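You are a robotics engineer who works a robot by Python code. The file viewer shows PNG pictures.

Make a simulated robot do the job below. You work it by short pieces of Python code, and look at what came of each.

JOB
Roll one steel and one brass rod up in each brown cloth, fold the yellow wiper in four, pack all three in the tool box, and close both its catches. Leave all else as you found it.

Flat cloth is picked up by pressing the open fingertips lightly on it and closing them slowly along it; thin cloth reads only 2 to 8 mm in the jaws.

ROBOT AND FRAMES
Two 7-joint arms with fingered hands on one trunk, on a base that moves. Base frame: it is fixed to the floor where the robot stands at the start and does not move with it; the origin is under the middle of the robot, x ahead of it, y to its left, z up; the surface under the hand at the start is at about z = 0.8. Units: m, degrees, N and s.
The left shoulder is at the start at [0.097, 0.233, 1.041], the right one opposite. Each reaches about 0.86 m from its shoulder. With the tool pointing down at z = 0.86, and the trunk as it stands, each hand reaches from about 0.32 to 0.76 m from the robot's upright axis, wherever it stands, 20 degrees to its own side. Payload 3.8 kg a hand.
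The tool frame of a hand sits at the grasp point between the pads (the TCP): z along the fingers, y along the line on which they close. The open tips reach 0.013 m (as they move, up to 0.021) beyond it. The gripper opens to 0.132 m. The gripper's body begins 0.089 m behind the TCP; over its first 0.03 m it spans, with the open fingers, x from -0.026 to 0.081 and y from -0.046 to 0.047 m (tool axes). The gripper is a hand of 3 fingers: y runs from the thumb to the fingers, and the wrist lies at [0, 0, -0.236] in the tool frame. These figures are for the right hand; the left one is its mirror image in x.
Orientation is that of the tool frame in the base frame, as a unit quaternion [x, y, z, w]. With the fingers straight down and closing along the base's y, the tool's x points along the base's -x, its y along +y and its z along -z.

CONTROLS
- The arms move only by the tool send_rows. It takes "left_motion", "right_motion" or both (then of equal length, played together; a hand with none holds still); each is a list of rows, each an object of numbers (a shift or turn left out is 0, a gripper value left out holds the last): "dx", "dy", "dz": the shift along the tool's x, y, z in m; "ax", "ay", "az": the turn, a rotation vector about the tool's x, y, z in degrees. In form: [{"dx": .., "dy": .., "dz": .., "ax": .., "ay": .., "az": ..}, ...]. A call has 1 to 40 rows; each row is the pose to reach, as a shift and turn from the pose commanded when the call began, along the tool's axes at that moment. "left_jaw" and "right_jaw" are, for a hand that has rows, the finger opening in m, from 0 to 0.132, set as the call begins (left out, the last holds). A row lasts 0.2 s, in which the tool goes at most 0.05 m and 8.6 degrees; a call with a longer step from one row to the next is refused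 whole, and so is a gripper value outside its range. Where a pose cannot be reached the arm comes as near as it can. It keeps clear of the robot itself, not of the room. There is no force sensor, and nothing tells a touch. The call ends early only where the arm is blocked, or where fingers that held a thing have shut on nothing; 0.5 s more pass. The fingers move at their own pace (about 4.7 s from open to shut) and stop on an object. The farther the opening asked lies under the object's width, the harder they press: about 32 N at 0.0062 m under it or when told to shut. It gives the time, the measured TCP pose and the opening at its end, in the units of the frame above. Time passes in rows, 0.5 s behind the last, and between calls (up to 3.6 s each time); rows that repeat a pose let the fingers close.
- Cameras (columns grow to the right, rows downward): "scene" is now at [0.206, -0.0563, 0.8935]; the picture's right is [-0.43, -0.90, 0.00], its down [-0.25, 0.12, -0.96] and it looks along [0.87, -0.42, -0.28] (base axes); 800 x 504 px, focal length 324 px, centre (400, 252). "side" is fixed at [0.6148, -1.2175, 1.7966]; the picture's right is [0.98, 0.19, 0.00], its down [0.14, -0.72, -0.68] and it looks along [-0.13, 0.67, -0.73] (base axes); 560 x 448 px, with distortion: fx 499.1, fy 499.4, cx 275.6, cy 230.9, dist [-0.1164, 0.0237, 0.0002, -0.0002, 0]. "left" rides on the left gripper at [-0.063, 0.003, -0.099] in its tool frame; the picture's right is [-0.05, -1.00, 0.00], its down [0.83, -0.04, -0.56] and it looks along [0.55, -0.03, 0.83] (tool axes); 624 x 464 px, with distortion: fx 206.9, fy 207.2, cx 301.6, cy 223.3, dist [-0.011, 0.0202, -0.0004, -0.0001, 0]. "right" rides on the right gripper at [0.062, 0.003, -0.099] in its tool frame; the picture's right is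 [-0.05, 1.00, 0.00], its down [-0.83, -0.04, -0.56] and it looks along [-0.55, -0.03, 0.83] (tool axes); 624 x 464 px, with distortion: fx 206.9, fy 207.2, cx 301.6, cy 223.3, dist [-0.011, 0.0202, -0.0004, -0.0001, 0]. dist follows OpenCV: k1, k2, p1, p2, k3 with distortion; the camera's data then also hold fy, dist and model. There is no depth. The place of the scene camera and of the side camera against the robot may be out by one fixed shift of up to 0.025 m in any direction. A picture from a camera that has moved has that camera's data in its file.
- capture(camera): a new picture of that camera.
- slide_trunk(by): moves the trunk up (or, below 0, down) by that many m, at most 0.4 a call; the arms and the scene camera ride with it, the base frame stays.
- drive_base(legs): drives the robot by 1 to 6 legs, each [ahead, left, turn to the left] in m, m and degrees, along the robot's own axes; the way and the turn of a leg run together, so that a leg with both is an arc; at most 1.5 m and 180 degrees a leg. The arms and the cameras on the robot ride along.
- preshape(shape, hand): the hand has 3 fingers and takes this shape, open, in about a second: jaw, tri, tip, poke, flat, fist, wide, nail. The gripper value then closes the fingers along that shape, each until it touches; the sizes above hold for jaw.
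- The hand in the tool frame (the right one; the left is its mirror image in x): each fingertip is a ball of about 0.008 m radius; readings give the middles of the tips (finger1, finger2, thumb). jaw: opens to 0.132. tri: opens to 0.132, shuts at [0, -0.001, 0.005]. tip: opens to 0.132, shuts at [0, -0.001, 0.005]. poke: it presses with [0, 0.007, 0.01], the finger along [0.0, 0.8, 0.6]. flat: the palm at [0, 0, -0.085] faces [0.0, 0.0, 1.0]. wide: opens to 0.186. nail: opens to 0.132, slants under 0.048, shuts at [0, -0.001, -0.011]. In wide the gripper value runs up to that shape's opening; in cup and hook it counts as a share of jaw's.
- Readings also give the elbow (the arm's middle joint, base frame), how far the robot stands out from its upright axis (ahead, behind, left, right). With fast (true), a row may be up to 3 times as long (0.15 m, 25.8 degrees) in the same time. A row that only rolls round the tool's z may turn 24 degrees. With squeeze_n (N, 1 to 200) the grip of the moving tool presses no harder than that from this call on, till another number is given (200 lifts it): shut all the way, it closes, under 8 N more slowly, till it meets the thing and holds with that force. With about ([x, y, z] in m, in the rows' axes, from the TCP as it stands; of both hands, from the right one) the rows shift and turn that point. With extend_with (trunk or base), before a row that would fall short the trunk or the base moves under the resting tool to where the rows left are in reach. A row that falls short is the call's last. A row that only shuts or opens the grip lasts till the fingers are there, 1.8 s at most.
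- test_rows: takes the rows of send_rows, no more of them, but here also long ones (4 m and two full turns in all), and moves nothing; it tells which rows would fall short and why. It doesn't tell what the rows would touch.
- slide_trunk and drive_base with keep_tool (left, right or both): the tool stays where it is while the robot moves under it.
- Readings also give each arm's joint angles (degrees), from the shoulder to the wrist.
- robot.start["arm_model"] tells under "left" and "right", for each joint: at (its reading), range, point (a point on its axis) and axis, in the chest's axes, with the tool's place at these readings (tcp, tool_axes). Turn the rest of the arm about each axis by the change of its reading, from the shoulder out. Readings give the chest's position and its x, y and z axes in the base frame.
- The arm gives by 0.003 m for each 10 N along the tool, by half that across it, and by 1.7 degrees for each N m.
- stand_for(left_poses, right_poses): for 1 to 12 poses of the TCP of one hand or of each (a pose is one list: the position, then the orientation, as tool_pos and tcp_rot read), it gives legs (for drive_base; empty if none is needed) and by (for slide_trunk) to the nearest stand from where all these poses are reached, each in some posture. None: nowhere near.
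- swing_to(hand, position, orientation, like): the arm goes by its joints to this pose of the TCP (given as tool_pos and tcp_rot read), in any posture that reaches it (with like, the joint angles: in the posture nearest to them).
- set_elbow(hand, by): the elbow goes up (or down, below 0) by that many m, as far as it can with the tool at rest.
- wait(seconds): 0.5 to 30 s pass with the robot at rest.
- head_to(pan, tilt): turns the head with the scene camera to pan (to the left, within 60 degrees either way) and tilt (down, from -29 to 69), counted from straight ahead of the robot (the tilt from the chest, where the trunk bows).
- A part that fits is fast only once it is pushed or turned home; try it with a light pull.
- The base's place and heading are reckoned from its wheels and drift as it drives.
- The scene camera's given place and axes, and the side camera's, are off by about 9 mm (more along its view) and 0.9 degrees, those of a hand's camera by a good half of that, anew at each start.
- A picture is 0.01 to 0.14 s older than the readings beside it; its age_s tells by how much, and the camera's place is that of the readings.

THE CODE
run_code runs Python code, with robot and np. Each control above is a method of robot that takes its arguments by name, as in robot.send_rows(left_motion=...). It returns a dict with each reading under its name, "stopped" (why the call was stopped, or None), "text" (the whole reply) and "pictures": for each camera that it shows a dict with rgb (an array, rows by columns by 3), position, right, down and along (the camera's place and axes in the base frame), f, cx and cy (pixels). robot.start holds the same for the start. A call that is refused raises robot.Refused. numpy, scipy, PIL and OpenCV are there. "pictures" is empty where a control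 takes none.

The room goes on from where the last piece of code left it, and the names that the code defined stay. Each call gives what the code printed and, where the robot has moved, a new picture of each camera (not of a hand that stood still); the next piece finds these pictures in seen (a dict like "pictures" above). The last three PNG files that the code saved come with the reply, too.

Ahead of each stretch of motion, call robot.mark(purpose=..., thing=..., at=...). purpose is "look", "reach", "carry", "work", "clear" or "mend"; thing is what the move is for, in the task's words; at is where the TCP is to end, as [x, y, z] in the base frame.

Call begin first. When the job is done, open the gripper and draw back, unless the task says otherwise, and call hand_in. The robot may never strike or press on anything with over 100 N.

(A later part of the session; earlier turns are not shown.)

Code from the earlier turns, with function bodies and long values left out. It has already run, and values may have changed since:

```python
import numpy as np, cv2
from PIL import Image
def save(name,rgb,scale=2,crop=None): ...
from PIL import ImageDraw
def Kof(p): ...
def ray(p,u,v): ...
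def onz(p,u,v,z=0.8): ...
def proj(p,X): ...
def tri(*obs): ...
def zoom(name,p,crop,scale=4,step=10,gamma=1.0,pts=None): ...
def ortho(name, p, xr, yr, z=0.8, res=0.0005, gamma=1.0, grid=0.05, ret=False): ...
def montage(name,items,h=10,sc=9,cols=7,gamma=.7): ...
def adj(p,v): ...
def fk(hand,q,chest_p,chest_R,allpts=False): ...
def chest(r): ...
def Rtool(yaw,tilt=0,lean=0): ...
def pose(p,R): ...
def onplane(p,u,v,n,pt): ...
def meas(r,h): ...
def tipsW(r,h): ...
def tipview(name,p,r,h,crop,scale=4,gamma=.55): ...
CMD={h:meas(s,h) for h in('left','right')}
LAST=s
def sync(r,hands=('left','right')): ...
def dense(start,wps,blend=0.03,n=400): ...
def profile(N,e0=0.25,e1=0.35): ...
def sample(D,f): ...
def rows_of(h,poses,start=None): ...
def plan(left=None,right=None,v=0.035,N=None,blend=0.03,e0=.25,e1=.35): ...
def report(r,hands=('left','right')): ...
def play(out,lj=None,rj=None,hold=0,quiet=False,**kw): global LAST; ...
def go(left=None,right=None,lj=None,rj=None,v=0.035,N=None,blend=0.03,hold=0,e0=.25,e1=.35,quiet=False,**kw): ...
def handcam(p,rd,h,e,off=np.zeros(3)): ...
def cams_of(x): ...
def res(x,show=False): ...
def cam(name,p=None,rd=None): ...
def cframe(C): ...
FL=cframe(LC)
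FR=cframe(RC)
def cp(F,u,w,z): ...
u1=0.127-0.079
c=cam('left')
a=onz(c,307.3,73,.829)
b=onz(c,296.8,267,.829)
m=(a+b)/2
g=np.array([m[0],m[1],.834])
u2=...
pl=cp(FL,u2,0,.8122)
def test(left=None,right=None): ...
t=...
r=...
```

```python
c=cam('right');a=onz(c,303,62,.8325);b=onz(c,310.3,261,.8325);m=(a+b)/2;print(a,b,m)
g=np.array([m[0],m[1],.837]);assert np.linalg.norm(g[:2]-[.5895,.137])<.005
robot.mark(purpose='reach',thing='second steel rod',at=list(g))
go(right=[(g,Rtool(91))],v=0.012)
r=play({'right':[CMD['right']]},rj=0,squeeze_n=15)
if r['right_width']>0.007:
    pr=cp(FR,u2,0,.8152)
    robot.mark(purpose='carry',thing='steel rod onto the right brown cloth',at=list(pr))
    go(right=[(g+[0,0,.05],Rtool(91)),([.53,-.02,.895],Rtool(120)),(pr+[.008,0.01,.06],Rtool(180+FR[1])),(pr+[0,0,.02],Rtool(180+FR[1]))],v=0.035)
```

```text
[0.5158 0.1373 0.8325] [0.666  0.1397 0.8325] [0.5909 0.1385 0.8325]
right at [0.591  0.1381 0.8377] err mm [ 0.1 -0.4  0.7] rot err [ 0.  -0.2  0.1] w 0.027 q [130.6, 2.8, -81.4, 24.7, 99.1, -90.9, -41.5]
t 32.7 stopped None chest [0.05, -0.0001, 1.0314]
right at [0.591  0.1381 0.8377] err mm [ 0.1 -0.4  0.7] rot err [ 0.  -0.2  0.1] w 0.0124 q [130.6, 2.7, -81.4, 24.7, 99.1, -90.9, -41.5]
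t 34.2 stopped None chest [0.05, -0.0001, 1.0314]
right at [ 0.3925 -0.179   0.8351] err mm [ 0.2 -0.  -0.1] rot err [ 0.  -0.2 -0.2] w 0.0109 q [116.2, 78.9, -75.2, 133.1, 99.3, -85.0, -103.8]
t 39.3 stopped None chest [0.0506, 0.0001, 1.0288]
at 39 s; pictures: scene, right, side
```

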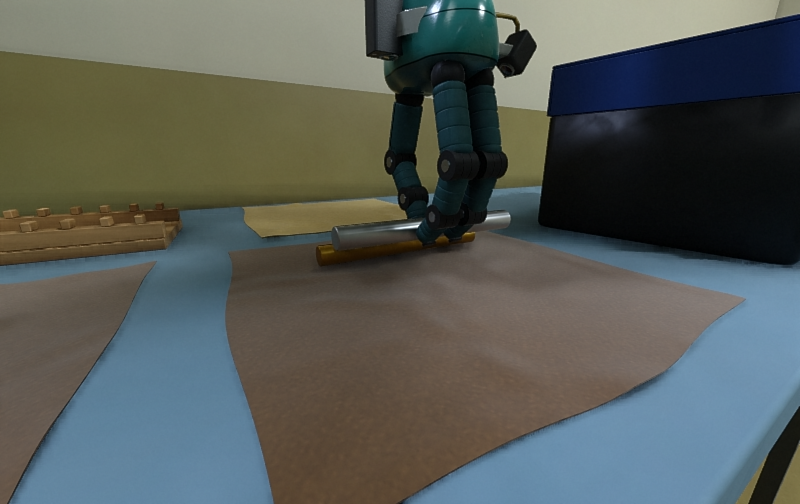

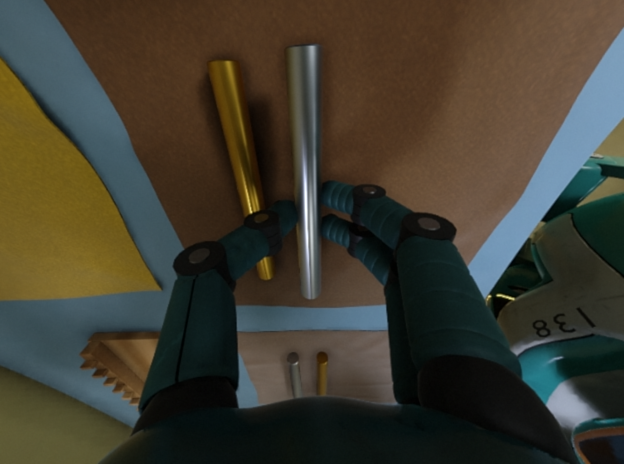

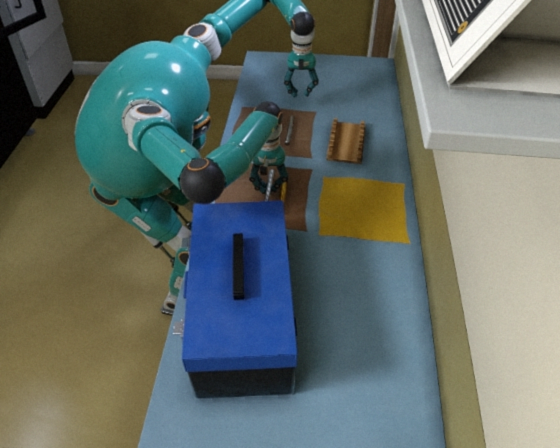

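```python
robot.mark(purpose='carry',thing='steel rod onto the right brown cloth',at=list(pr))
go(right=[(pr,None)],v=0.009)
robot.mark(purpose='clear',thing='steel rod',at=list(pr+[0.02,0.04,.07]))
play({'right':[CMD['right']]},rj=0.021)
r=go(right=[(pr+[0,0,.05],None),([.43,-.07,.885],None)],v=0.03)
def base_T(b):
    a=np.radians(b[2]);R=np.array([[np.cos(a),-np.sin(a),0],[np.sin(a),np.cos(a),0],[0,0,1]]);return R,np.array([b[0],b[1],0])
def as_from(stand,wps):
    Rn,tn=base_T(LAST['robot x, y, heading']);Rs,ts=base_T(stand)
    return [(Rn@Rs.T@(np.array(p)-ts)+tn,Rn@Rs.T@R) for p,R in wps]
def seq(F,w):
    y=180+F[1]
    return [(cp(F,.11,w,.86),Rtool(y)),(cp(F,.11,w,.812),Rtool(y)),(cp(F,.05,w,.88),Rtool(y,15)),(cp(F,-.01,w,.825),Rtool(y,35)),(cp(F,-.11,w,.86),Rtool(y)),(cp(F,-.11,w,.812),Rtool(y)),(cp(F,0,w,.93),Rtool(y,-10)),(cp(F,.11,w,.82),Rtool(y,-20))]
for back in (0.44,0.47,0.50):
    st=cp(FL,-back,0,0);st=[st[0],st[1],4]
    print(back,np.round(st,3),test(left=as_from(st,seq(FL,.095)),right=as_from(st,seq(FL,-.095))).split('left fingertips')[0])
```

```text
right at [ 0.392  -0.1785  0.8158] err mm [-0.3  0.5  0.6] rot err [ 0.  -0.2 -0.2] w 0.0111 q [113.8, 78.1, -76.3, 133.5, 96.2, -83.5, -103.2]
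t 40.4 stopped None chest [0.0506, 0.0001, 1.0288]
right at [ 0.3921 -0.1784  0.8157] err mm [-0.2  0.6  0.5] rot err [ 0.  -0.2 -0.2] w 0.0199 q [113.7, 78.1, -76.3, 133.4, 96.1, -83.4, -103.2]
t 41.5 stopped None chest [0.0505, 0.0001, 1.0288]
right at [ 0.43   -0.0706  0.8857] err mm [-0.  -0.6  0.7] rot err [-0.1 -0.1 -0.2] w 0.0203 q [124.5, 57.4, -73.1, 115.9, 103.6, -91.4, -97.6]
t 43.4 stopped None chest [0.0499, -0.0001, 1.0316]
0.44 [-0.086  0.1    4.   ] right hand would fall short: row 4 (row 4: joint 4 at its end (1 is at the shoulder); short by 0.007 m and 2.0 degrees; another posture of the arm reaches the last pose; with extend_with the robot looks for a place from which the rows are in reach)

0.47 [-0.116  0.098  4.   ] every row is in reach

0.5 [-0.145  0.096  4.   ] every row is in reach
at 43 s; pictures: scene, right, side
```

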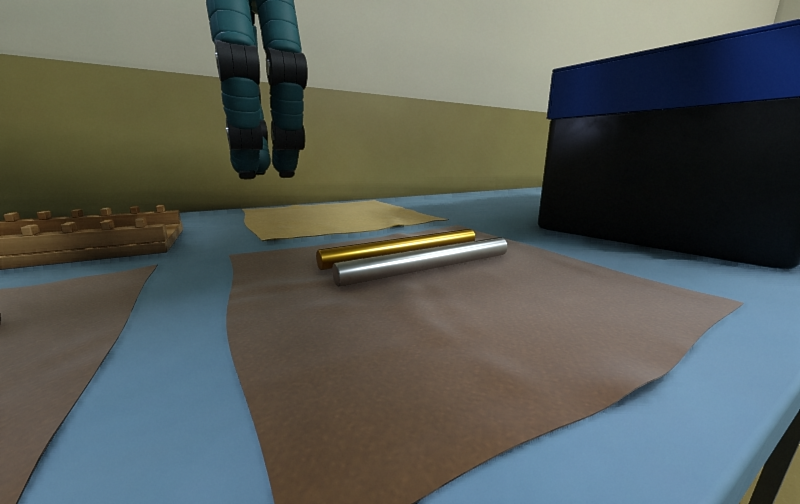

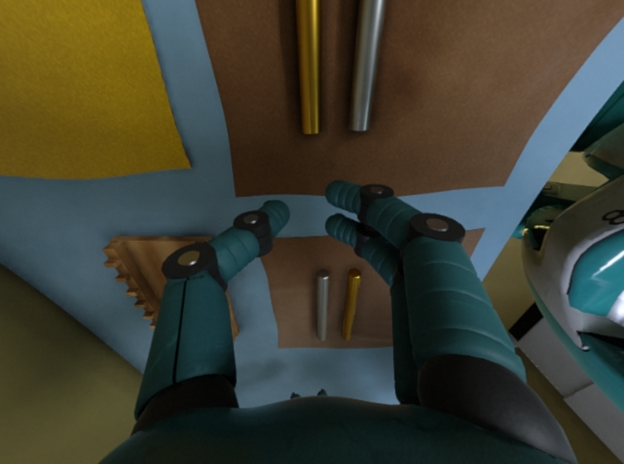

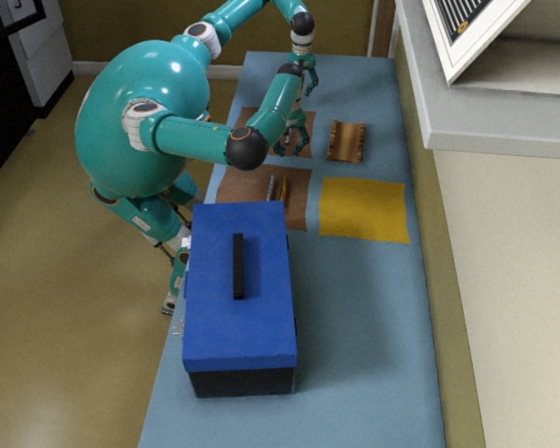

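```python
robot.mark(purpose='reach',thing='left brown cloth',at=[0.28,0.37,0.885])
r=robot.drive_base(legs=[[-0.125,0.10,4]]);LAST=r;sync(r);print(r['text'])
r=robot.head_to(pan=0,tilt=18);LAST=r;sync(r)
```

```text
time_s: 45.3
left_tool_pos: [0.2765, 0.3653, 0.8855]
left_tcp_rot: [0.752, -0.659, 0.0, -0.001]
left_width: 0.0204
left_shape: jaw
left_fingertips: [[-0.0119, 0.0176, 0.0048], [0.0122, 0.0178, 0.0044], [0.0001, -0.0195, 0.0044]]
left_joint angles: [126.9, 90.3, -83.2, 126.3, -73.2, 86.7, 67.2]
left_elbow: [0.1021, 0.607, 1.1309]
right_tool_pos: [0.3056, 0.0514, 0.8856]
right_tcp_rot: [0.755, -0.656, 0.001, 0.0]
right_width: 0.0203
right_shape: jaw
right_fingertips: [[0.0119, 0.0178, 0.0053], [-0.0128, 0.0177, 0.0054], [0.0002, -0.0203, 0.0034]]
right_joint angles: [124.5, 57.4, -73.1, 116.0, 103.5, -91.4, -97.5]
right_elbow: [0.2801, -0.246, 1.1081]
trunk travel left (down, up): [-0.332, 0.15]
robot x, y, heading: [-0.1294, 0.0939, 3.5]
stands out: [0.5, 0.28, 0.57, 0.42]
chest position: [-0.0776, 0.097, 1.0317]
chest axes: [[0.8605, 0.0544, -0.5065], [-0.0633, 0.998, -0.0002], [0.5055, 0.0323, 0.8622]]
head pan, tilt: [-25.7, 16.2]
at 47 s; pictures: scene, right, left, side
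```

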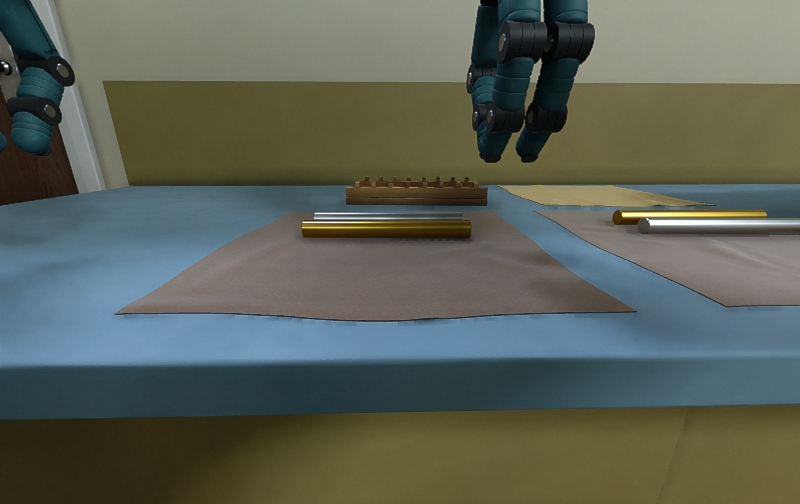

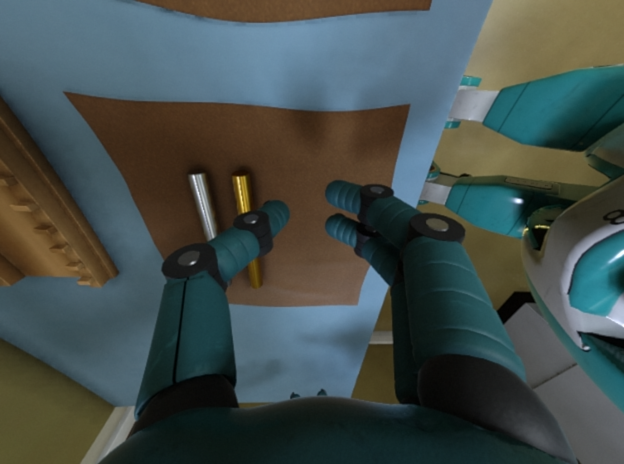

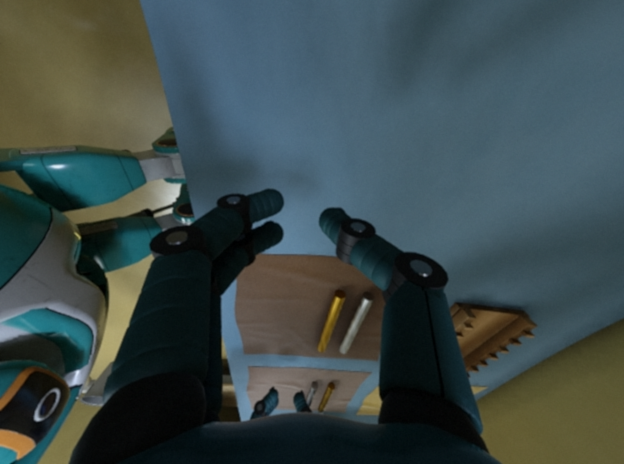

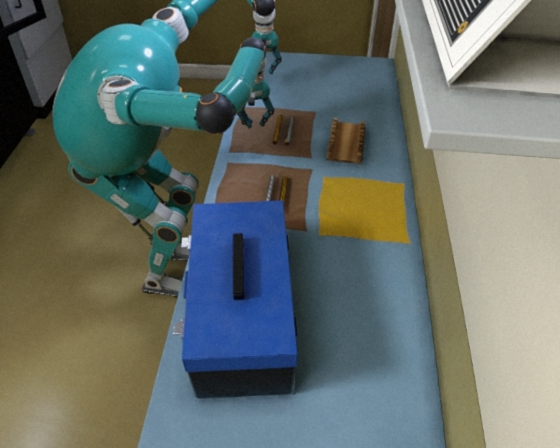

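```python
P3=dict(seen);r3=LAST
print(seen['scene']['position'],seen['scene']['along'])
c=cam('right')
ortho('a.png',c,(0.17,0.57),(-0.08,0.32),res=0.0005,gamma=.6,z=.801)
print([onz(c,*uv,.801) for uv in [(63.5,92.5),(410,104),(359,304)]])
print('rods',[onz(c,*uv,.81) for uv in [(197,175),(240,176),(256,285)]])
c=cam('left');print([onz(c,*uv,.799) for uv in [(337,295),(322,350),(366,298),(343,352)]])
ortho('b.png',c,(0.17,0.57),(-0.08,0.32),res=0.0005,gamma=.6,z=.799)
```

```text
[0.0905 0.1081 0.8899] [ 0.9493  0.0612 -0.3082]
[array([0.4908, 0.0116, 0.801 ]), array([ 0.2282, -0.0064,  0.801 ]), array([0.2058, 0.2497, 0.801 ])]
rods [array([0.4019, 0.0634, 0.81  ]), array([0.3635, 0.061 , 0.81  ]), array([0.3545, 0.209 , 0.81  ])]
[array([0.3614, 0.1957, 0.799 ]), array([0.378 , 0.0349, 0.799 ]), array([0.4052, 0.1961, 0.799 ]), array([0.4192, 0.0338, 0.799 ])]
at 47 s; pictures: a.png, b.png
```

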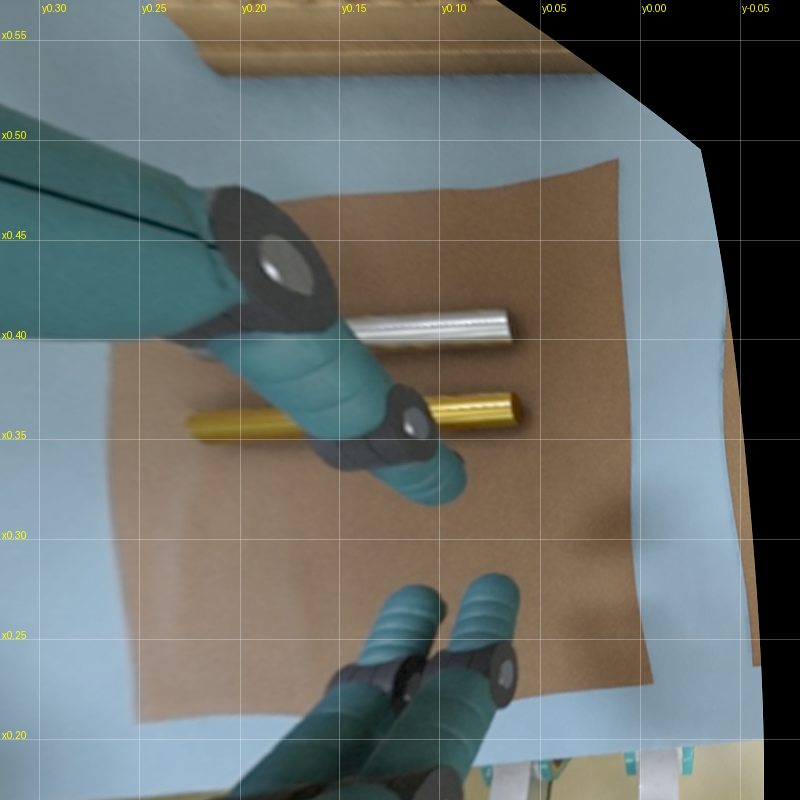

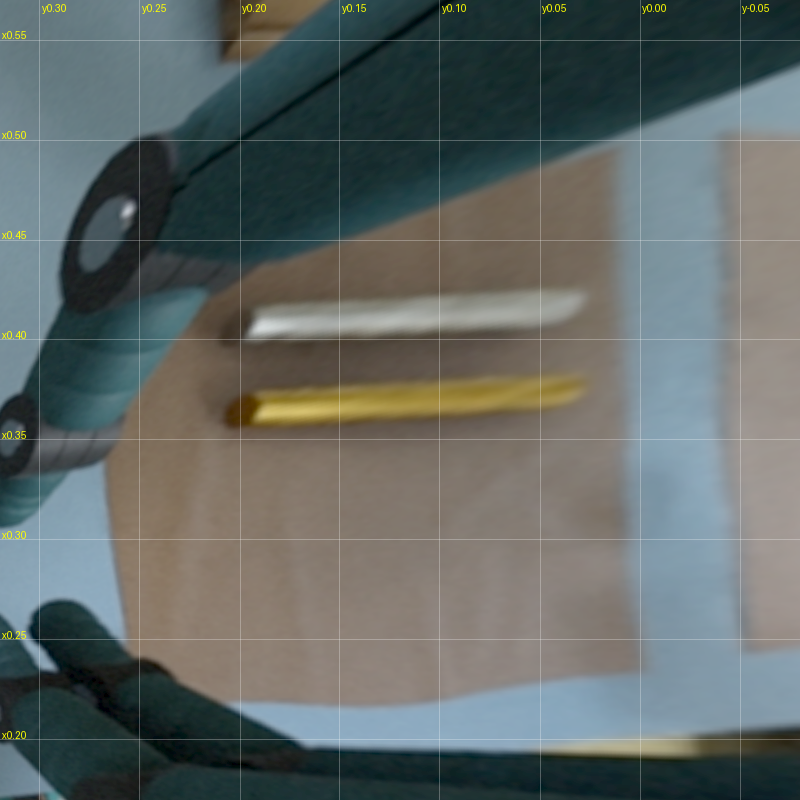

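```python
YL=180+FL[1];W=0.085
pl=cp(FL,.104,W,.84);pr=cp(FL,.103,-W,.842);print(pl,pr)
robot.mark(purpose='reach',thing='far edge of the left brown cloth',at=list(pl))
r=go(left=[(pl+[-.02,.01,.04],Rtool(YL,-1)),(pl,Rtool(YL,-1))],right=[(pr+[-.02,0,.04],Rtool(YL,-1)),(pr,Rtool(YL,-1))],lj=.035,rj=.035,v=.03)
def both(xr,yr,zl=.799,zr=.801,res=.0005,gamma=.6,name='a.png'):
    ims=[]
    for h,z in(('left',zl),('right',zr)):
        p=robot.capture(camera=h)['pictures'][h];c=cam(h,p)
        ortho('t.png',c,xr,yr,z=z,res=res,gamma=gamma,grid=.025 if res<.0005 else .05);im=Image.open('t.png').convert('RGB');d=ImageDraw.Draw(im)
        for t in tipsW(LAST,h):
            x=(yr[1]-t[1])/res;y=(xr[1]-t[0])/res;q=.008/res;d.ellipse([x-q,y-q,x+q,y+q],outline=(255,0,255))
        ims.append(im)
    M=Image.new('RGB',(ims[0].width*2+6,ims[0].height));M.paste(ims[0],(0,0));M.paste(ims[1],(ims[0].width+6,0));M.save(name)
    import os;os.remove('t.png')
both((.33,.55),(-.02,.29),res=.0004)
```

```text
[0.4512 0.2227 0.84  ] [0.462 0.053 0.842]
left at [0.4514 0.2225 0.8395] err mm [ 0.2 -0.2 -0.5] rot err [0.  0.1 0.3] w 0.0357 q [124.6, 49.3, -85.4, 79.6, -77.8, 86.1, 57.3]
right at [0.4619 0.0532 0.8417] err mm [-0.1  0.2 -0.3] rot err [ 0.1 -0.1 -0.1] w 0.0339 q [120.1, 46.7, -76.6, 78.5, 96.7, -91.3, -121.9]
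t 49.4 stopped None chest [-0.0775, 0.097, 1.0315]
at 49 s; pictures: scene, right, left, side, a.png
```

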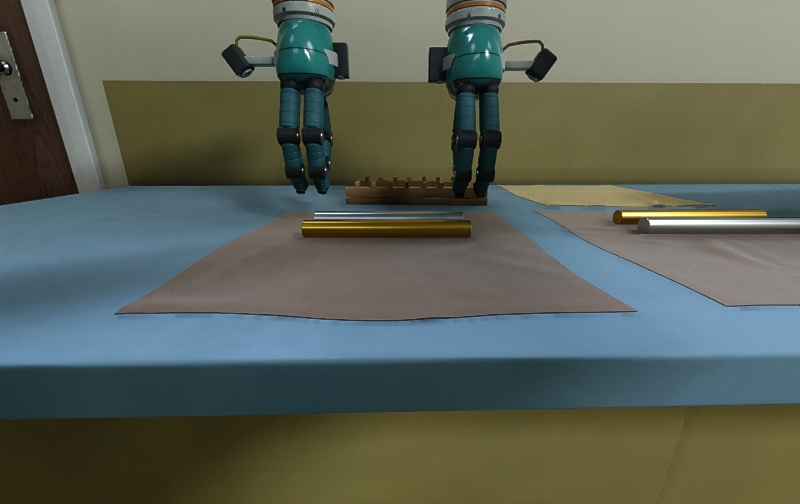

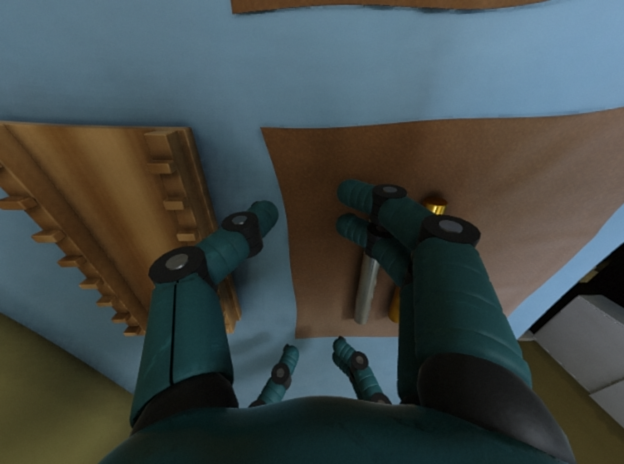

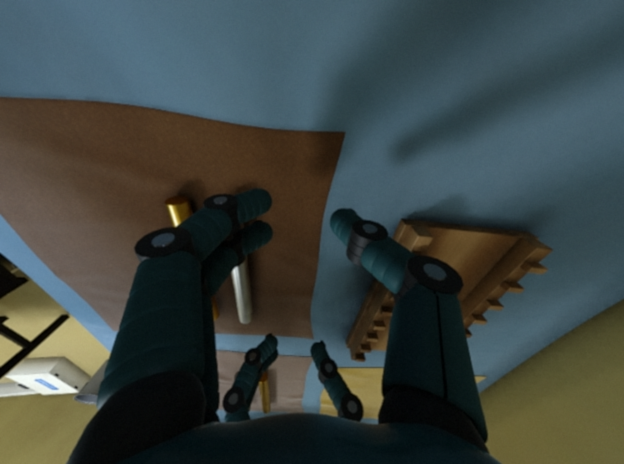

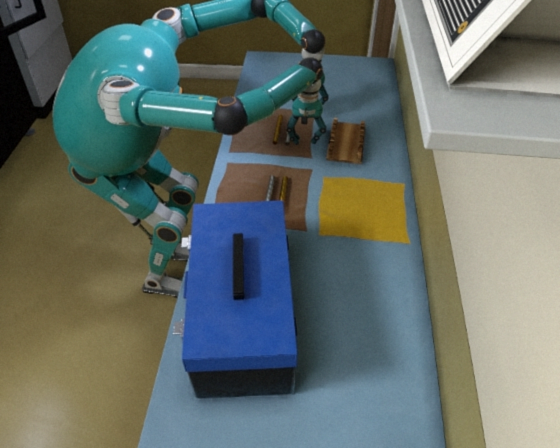

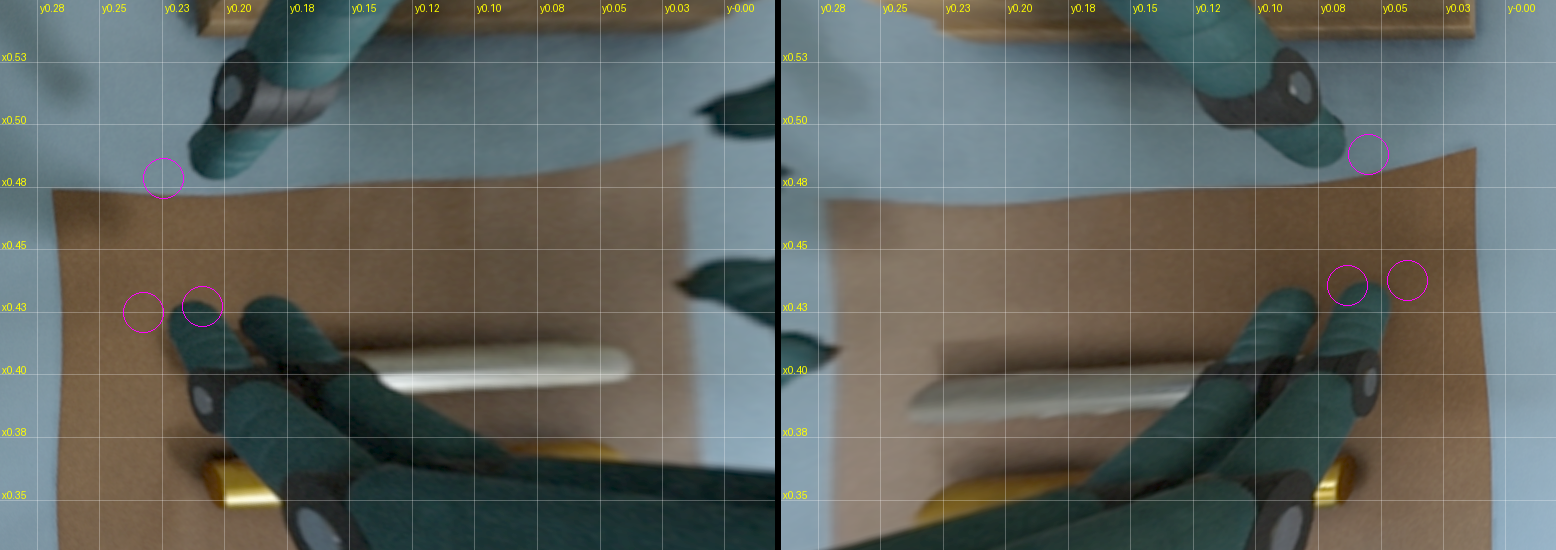

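```python
pl=cp(FL,.104,W,.8105);pr=cp(FL,.102,-W,.813)
robot.mark(purpose='reach',thing='far edge of the left brown cloth',at=list(pl))
r=go(left=[(pl,None)],right=[(pr,None)],v=.009)
print(tipsW(r,'left'),tipsW(r,'right'))
```

```text
left at [0.4508 0.2227 0.8108] err mm [-0.4  0.   0.3] rot err [ 0.  -0.  -0.2] w 0.0357 q [122.0, 48.8, -86.2, 80.2, -79.7, 83.5, 57.3]
right at [0.4611 0.0537 0.8156] err mm [0.1 0.7 2.6] rot err [ 0.1 -0.3 -0.1] w 0.0345 q [118.5, 46.5, -78.6, 79.3, 95.7, -88.1, -121.4]
t 50.8 stopped None chest [-0.0779, 0.097, 1.0313]
[[0.4244 0.2329 0.8061]
 [0.4266 0.2093 0.8058]
 [0.4779 0.2245 0.8062]] [[0.4371 0.04   0.8109]
 [0.4349 0.064  0.8113]
 [0.4877 0.0547 0.8112]]
at 51 s; pictures: scene, right, left, side
```

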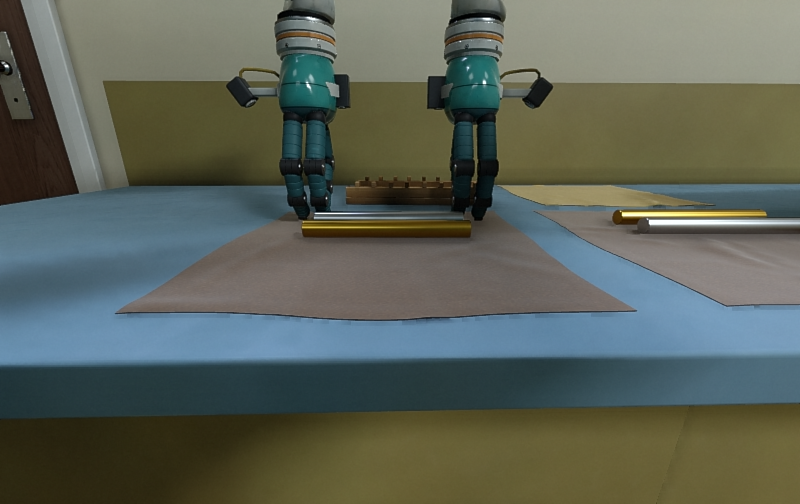

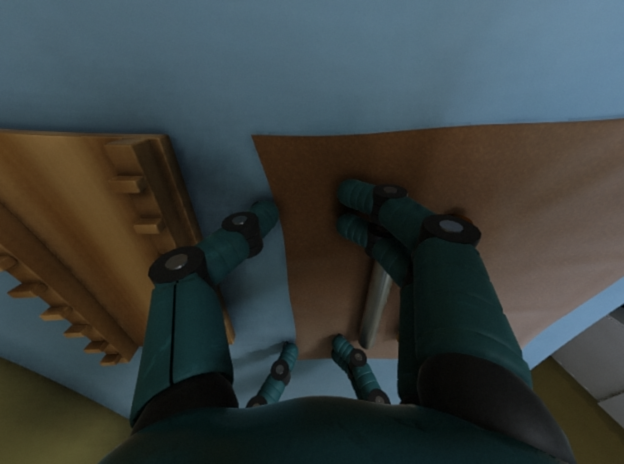

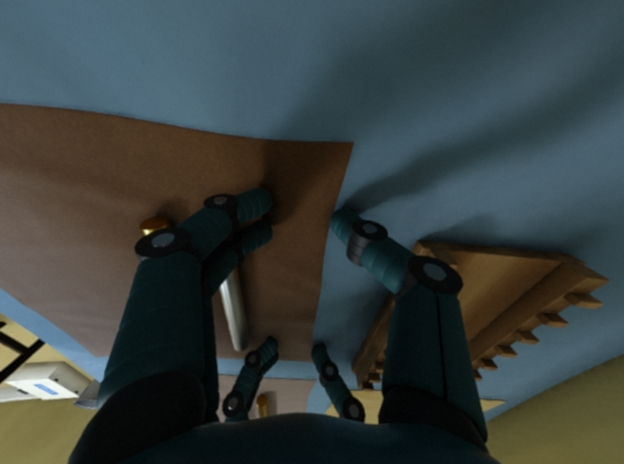

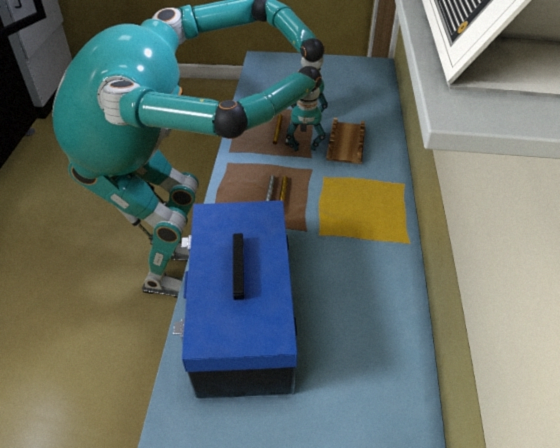

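```python
def press(hands,want=0.0016,tries=3):
    """set each hand so that it presses with about want (m of give)"""
    for _ in range(tries):
        o={}
        for h in hands:
            p=meas(LAST,h)[0];e=p[2]-CMD[h][0][2]
            if e<0.0009: z=CMD[h][0][2]-0.002
            elif abs(e-want)>0.0009: z=p[2]-want
            else: continue
            o[h]=[(np.array([*CMD[h][0][:2],z]),CMD[h][1])]
        if not o: return
        play(o)
press(['left','right'])
def pinch(shift,n=6,hold=2,sq=20):
    out={h:[(CMD[h][0]+np.array(d)*(i+1)/n,CMD[h][1]) for i in range(n)] for h,d in shift.items()}
    return play(out,lj=0 if 'left' in shift else None,rj=0 if 'right' in shift else None,hold=hold,squeeze_n=sq)
U=np.array([np.cos(np.radians(FL[1])),np.sin(np.radians(FL[1])),0])
robot.mark(purpose='work',thing='pinch the far edge of the left brown cloth',at=list(CMD['left'][0]-U*.012))
r=pinch({'left':-U*.012,'right':-U*.012})
print(r['left_fingertips'],r['right_fingertips'])
def views(crop=(190,120,430,340),scale=3.2,name='a.png',gamma=.55,hands=('left','right')):
    ims=[]
    for h in hands:
        p=robot.capture(camera=h)['pictures'][h]
        im=Image.fromarray((255*(np.asarray(p['rgb'])/255.)**gamma).astype(np.uint8)).crop(crop)
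        ims.append(im.resize((int(im.width*scale),int(im.height*scale)),Image.BICUBIC))
    M=Image.new('RGB',((ims[0].width+6)*len(ims),ims[0].height))
    for i,im in enumerate(ims):M.paste(im,(i*(im.width+6),0))
    M.save(name)
views()
```

```text
left at [0.4504 0.2226 0.8095] err mm [-0.8 -0.1  1. ] rot err [-0.1 -0.  -0.2] w 0.0357 q [121.9, 48.8, -86.2, 80.4, -79.8, 83.3, 57.4]
right at [0.4611 0.0537 0.8156] err mm [0.1 0.7 1.6] rot err [ 0.1 -0.3 -0.1] w 0.0347 q [118.5, 46.5, -78.6, 79.3, 95.7, -88.1, -121.5]
t 51.3 stopped None chest [-0.0779, 0.097, 1.0313]
left at [0.4377 0.2207 0.8108] err mm [-1.5 -1.2  2.3] rot err [-0.3 -0.  -0.3] w 0.0 q [121.9, 50.1, -86.0, 84.0, -79.8, 83.0, 59.6]
right at [0.4479 0.0529 0.817 ] err mm [-1.1  0.8  3. ] rot err [0.3 0.1 0.2] w 0.0 q [118.2, 47.9, -78.2, 83.0, 95.9, -88.2, -119.3]
t 53.4 stopped None chest [-0.0785, 0.0973, 1.0311]
[[-0.0114, 0.0052, 0.0063], [0.0121, 0.0064, 0.0065], [0.0008, -0.0073, 0.0049]] [[0.0124, 0.0055, 0.006], [-0.012, 0.0072, 0.0056], [0.0002, -0.0061, 0.005]]
at 54 s; pictures: scene, right, left, side, a.png
```

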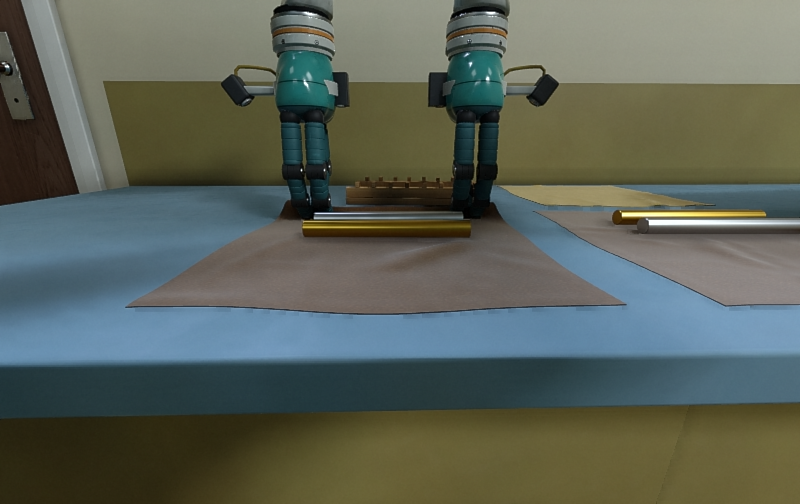

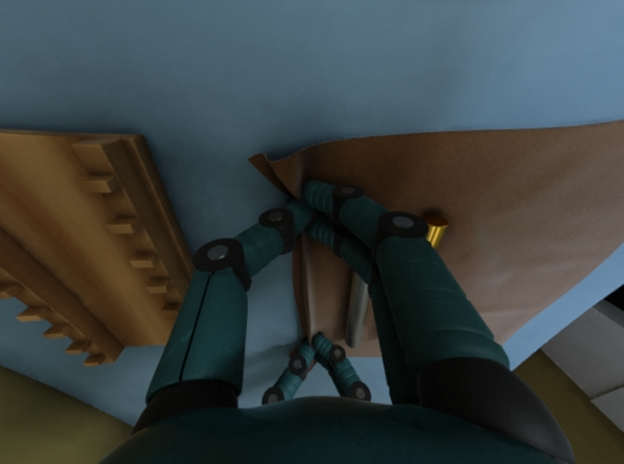

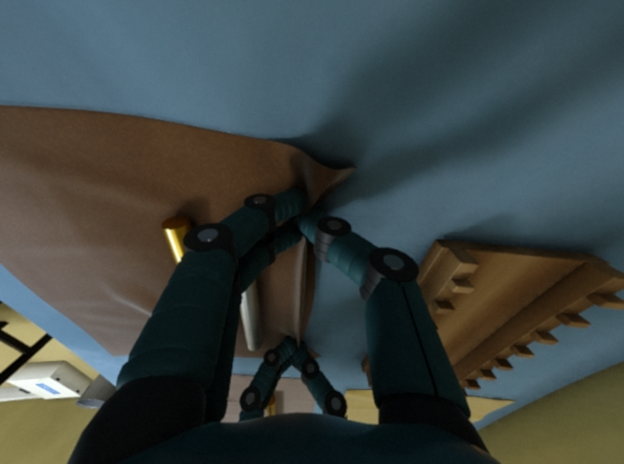

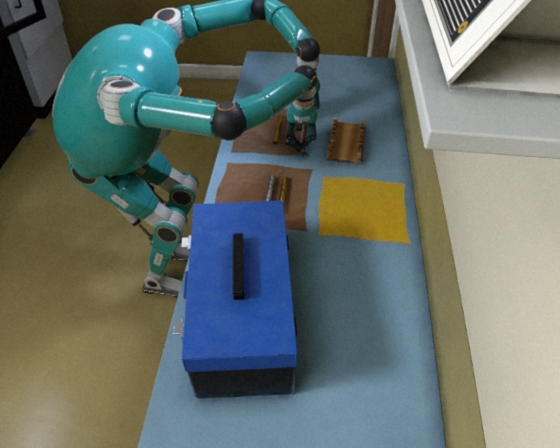

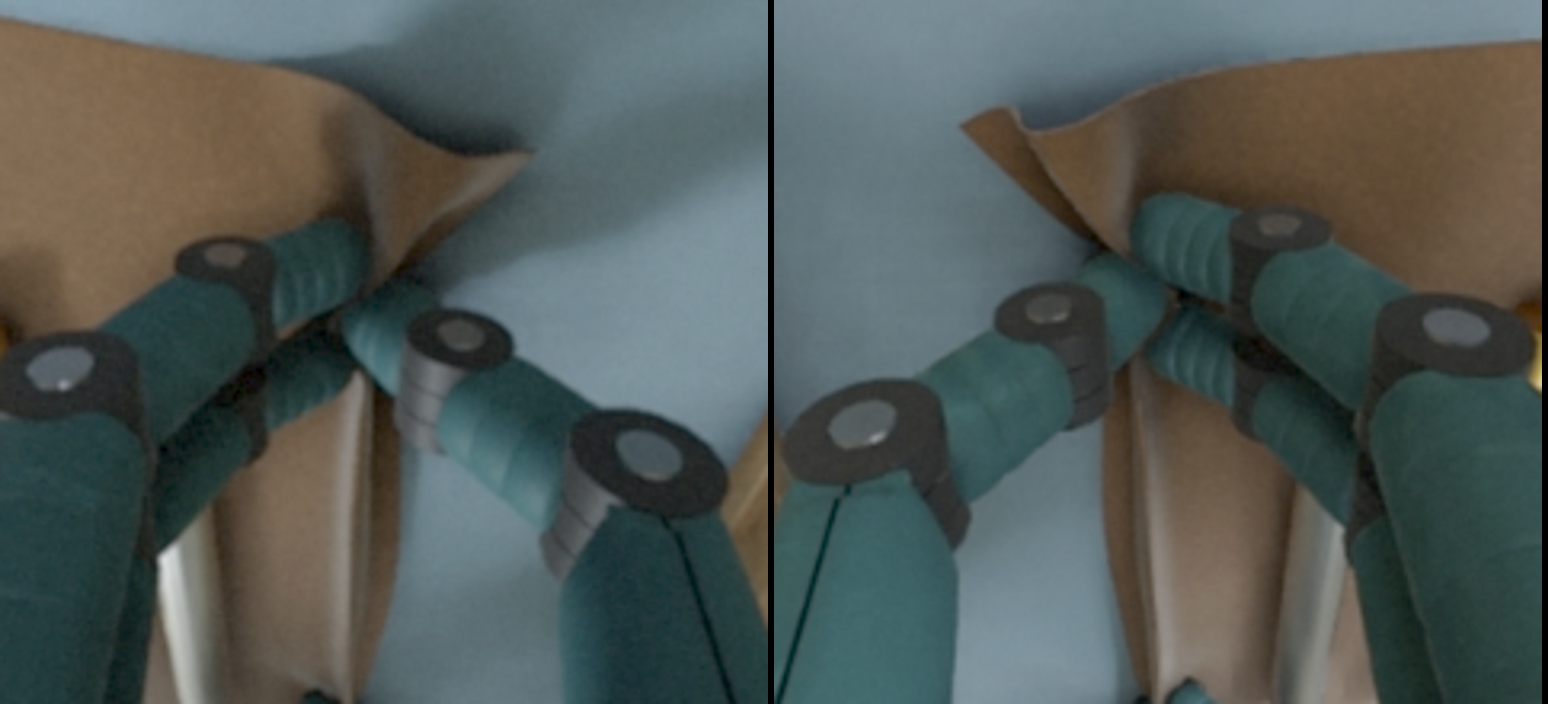

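```python
def uw(F,p):
    a=np.radians(F[1]);d=np.array(p[:2])-F[0][:2];return np.array([d[0]*np.cos(a)+d[1]*np.sin(a),-d[0]*np.sin(a)+d[1]*np.cos(a)])
DZ={'left':-0.003,'right':0.003}
def pair(F,pts,W=0.085,yaw=None):
    """pts: (u,z,tilt) for both hands"""
    y=180+F[1] if yaw is None else yaw
    return dict(left=[(cp(F,u,W,z+DZ['left']),Rtool(y,t)) for u,z,t in pts],right=[(cp(F,u,-W,z+DZ['right']),Rtool(y,t)) for u,z,t in pts])
robot.mark(purpose='work',thing='fold the far edge of the left brown cloth over the rods',at=list(cp(FL,.068,W,.84)))
r=go(**pair(FL,[(.087,.828,2),(.068,.842,10)]),v=.008,blend=.01)
print(r['left_fingertips'],r['right_fingertips']);views()
```

```text
left at [0.4155 0.2196 0.8391] err mm [ 0.2 -0.6  0.1] rot err [ 0.1  0.  -0.2] w 0.0 q [125.9, 56.7, -87.1, 101.8, -88.3, 78.8, 73.1]
right at [0.4272 0.0516 0.8447] err mm [ 0.1  1.  -0.3] rot err [0.3 0.1 0.1] w 0.0 q [120.1, 54.2, -77.5, 100.3, 88.2, -85.1, -107.2]
t 55.7 stopped None chest [-0.0779, 0.0975, 1.0327]
[[-0.0114, 0.0052, 0.0063], [0.0113, 0.0051, 0.0058], [-0.0002, -0.0063, 0.0043]] [[0.0119, 0.0044, 0.0058], [-0.0123, 0.004, 0.0056], [0.0002, -0.0061, 0.005]]
at 57 s; pictures: scene, right, left, side, a.png
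```

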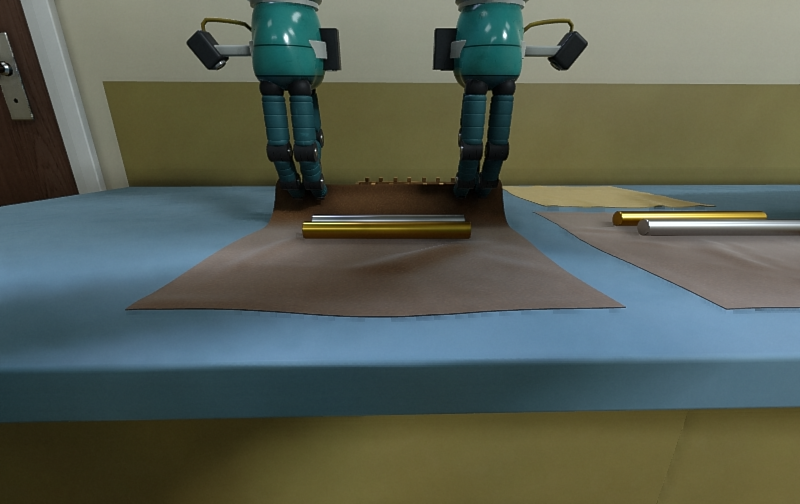

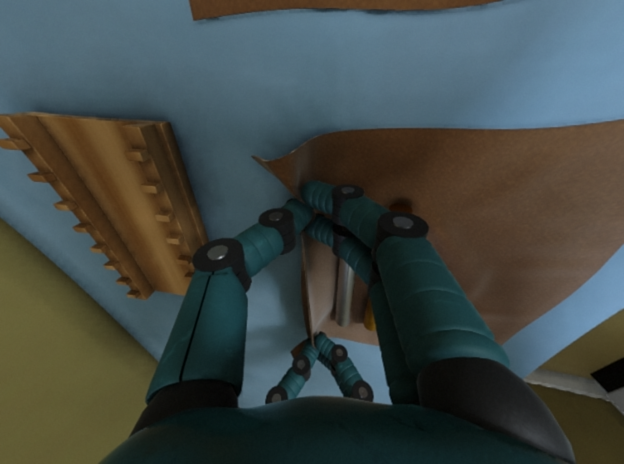

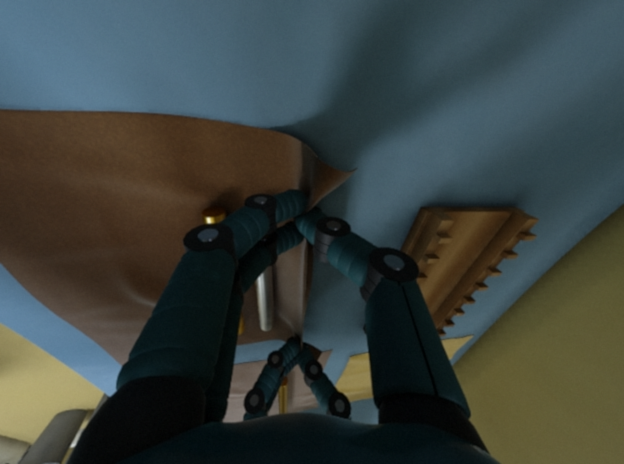

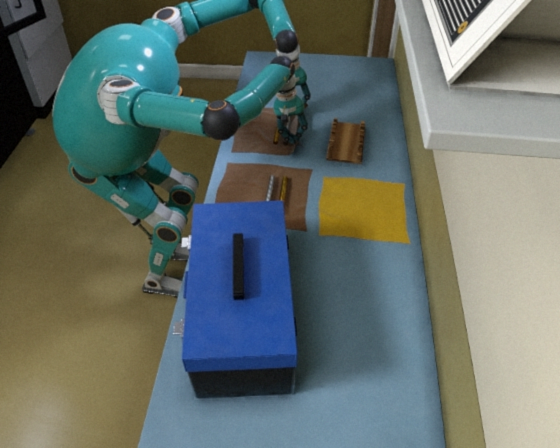

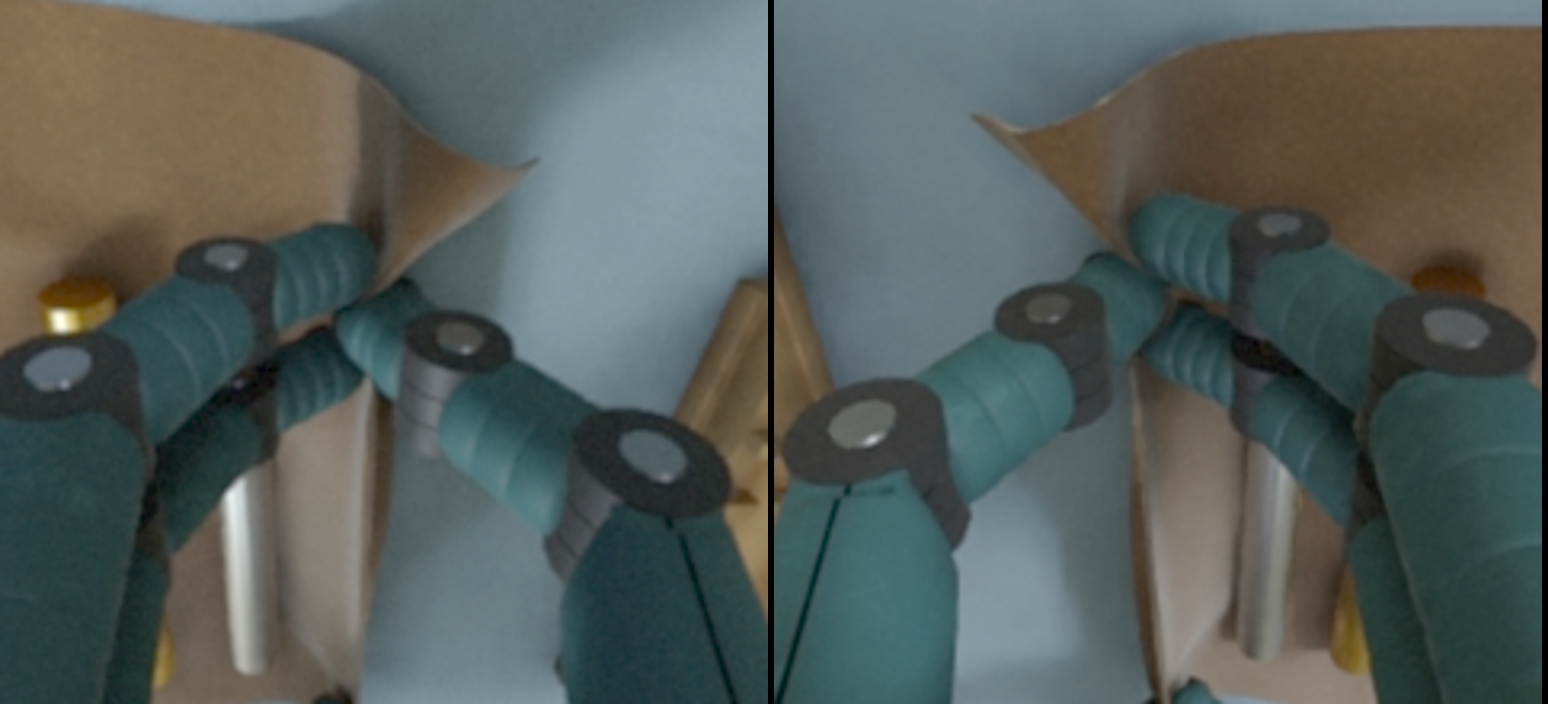

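```python
robot.mark(purpose='work',thing='fold the far edge of the left brown cloth over the rods',at=list(cp(FL,-.012,W,.83)))
r=go(**pair(FL,[(.04,.847,19),(.01,.843,28),(-.012,.833,33)]),v=.010,blend=.015)
views()
c=robot.capture(camera='scene')['pictures']['scene'];zoom('b.png',c,(180,120,600,300),3.5,gamma=.7)
c=robot.capture(camera='side')['pictures']['side'];zoom('c.png',c,(215,85,335,175),9,gamma=.7)
```

```text
left at [0.3359 0.2143 0.8305] err mm [ 0.4 -0.4  0.5] rot err [-0.1 -0.1 -0. ] w 0.0 q [127.3, 59.7, -92.3, 137.0, -119.5, 83.1, 110.5]
right at [0.3475 0.0458 0.8365] err mm [0.3 0.7 0.5] rot err [ 0.4 -0.   0.3] w 0.0 q [120.3, 57.8, -82.8, 136.0, 60.3, -89.0, -73.0]
t 60.4 stopped None chest [-0.0776, 0.0972, 1.0312]
at 63 s; pictures: scene, right, left, side, a.png, b.png, c.png
```

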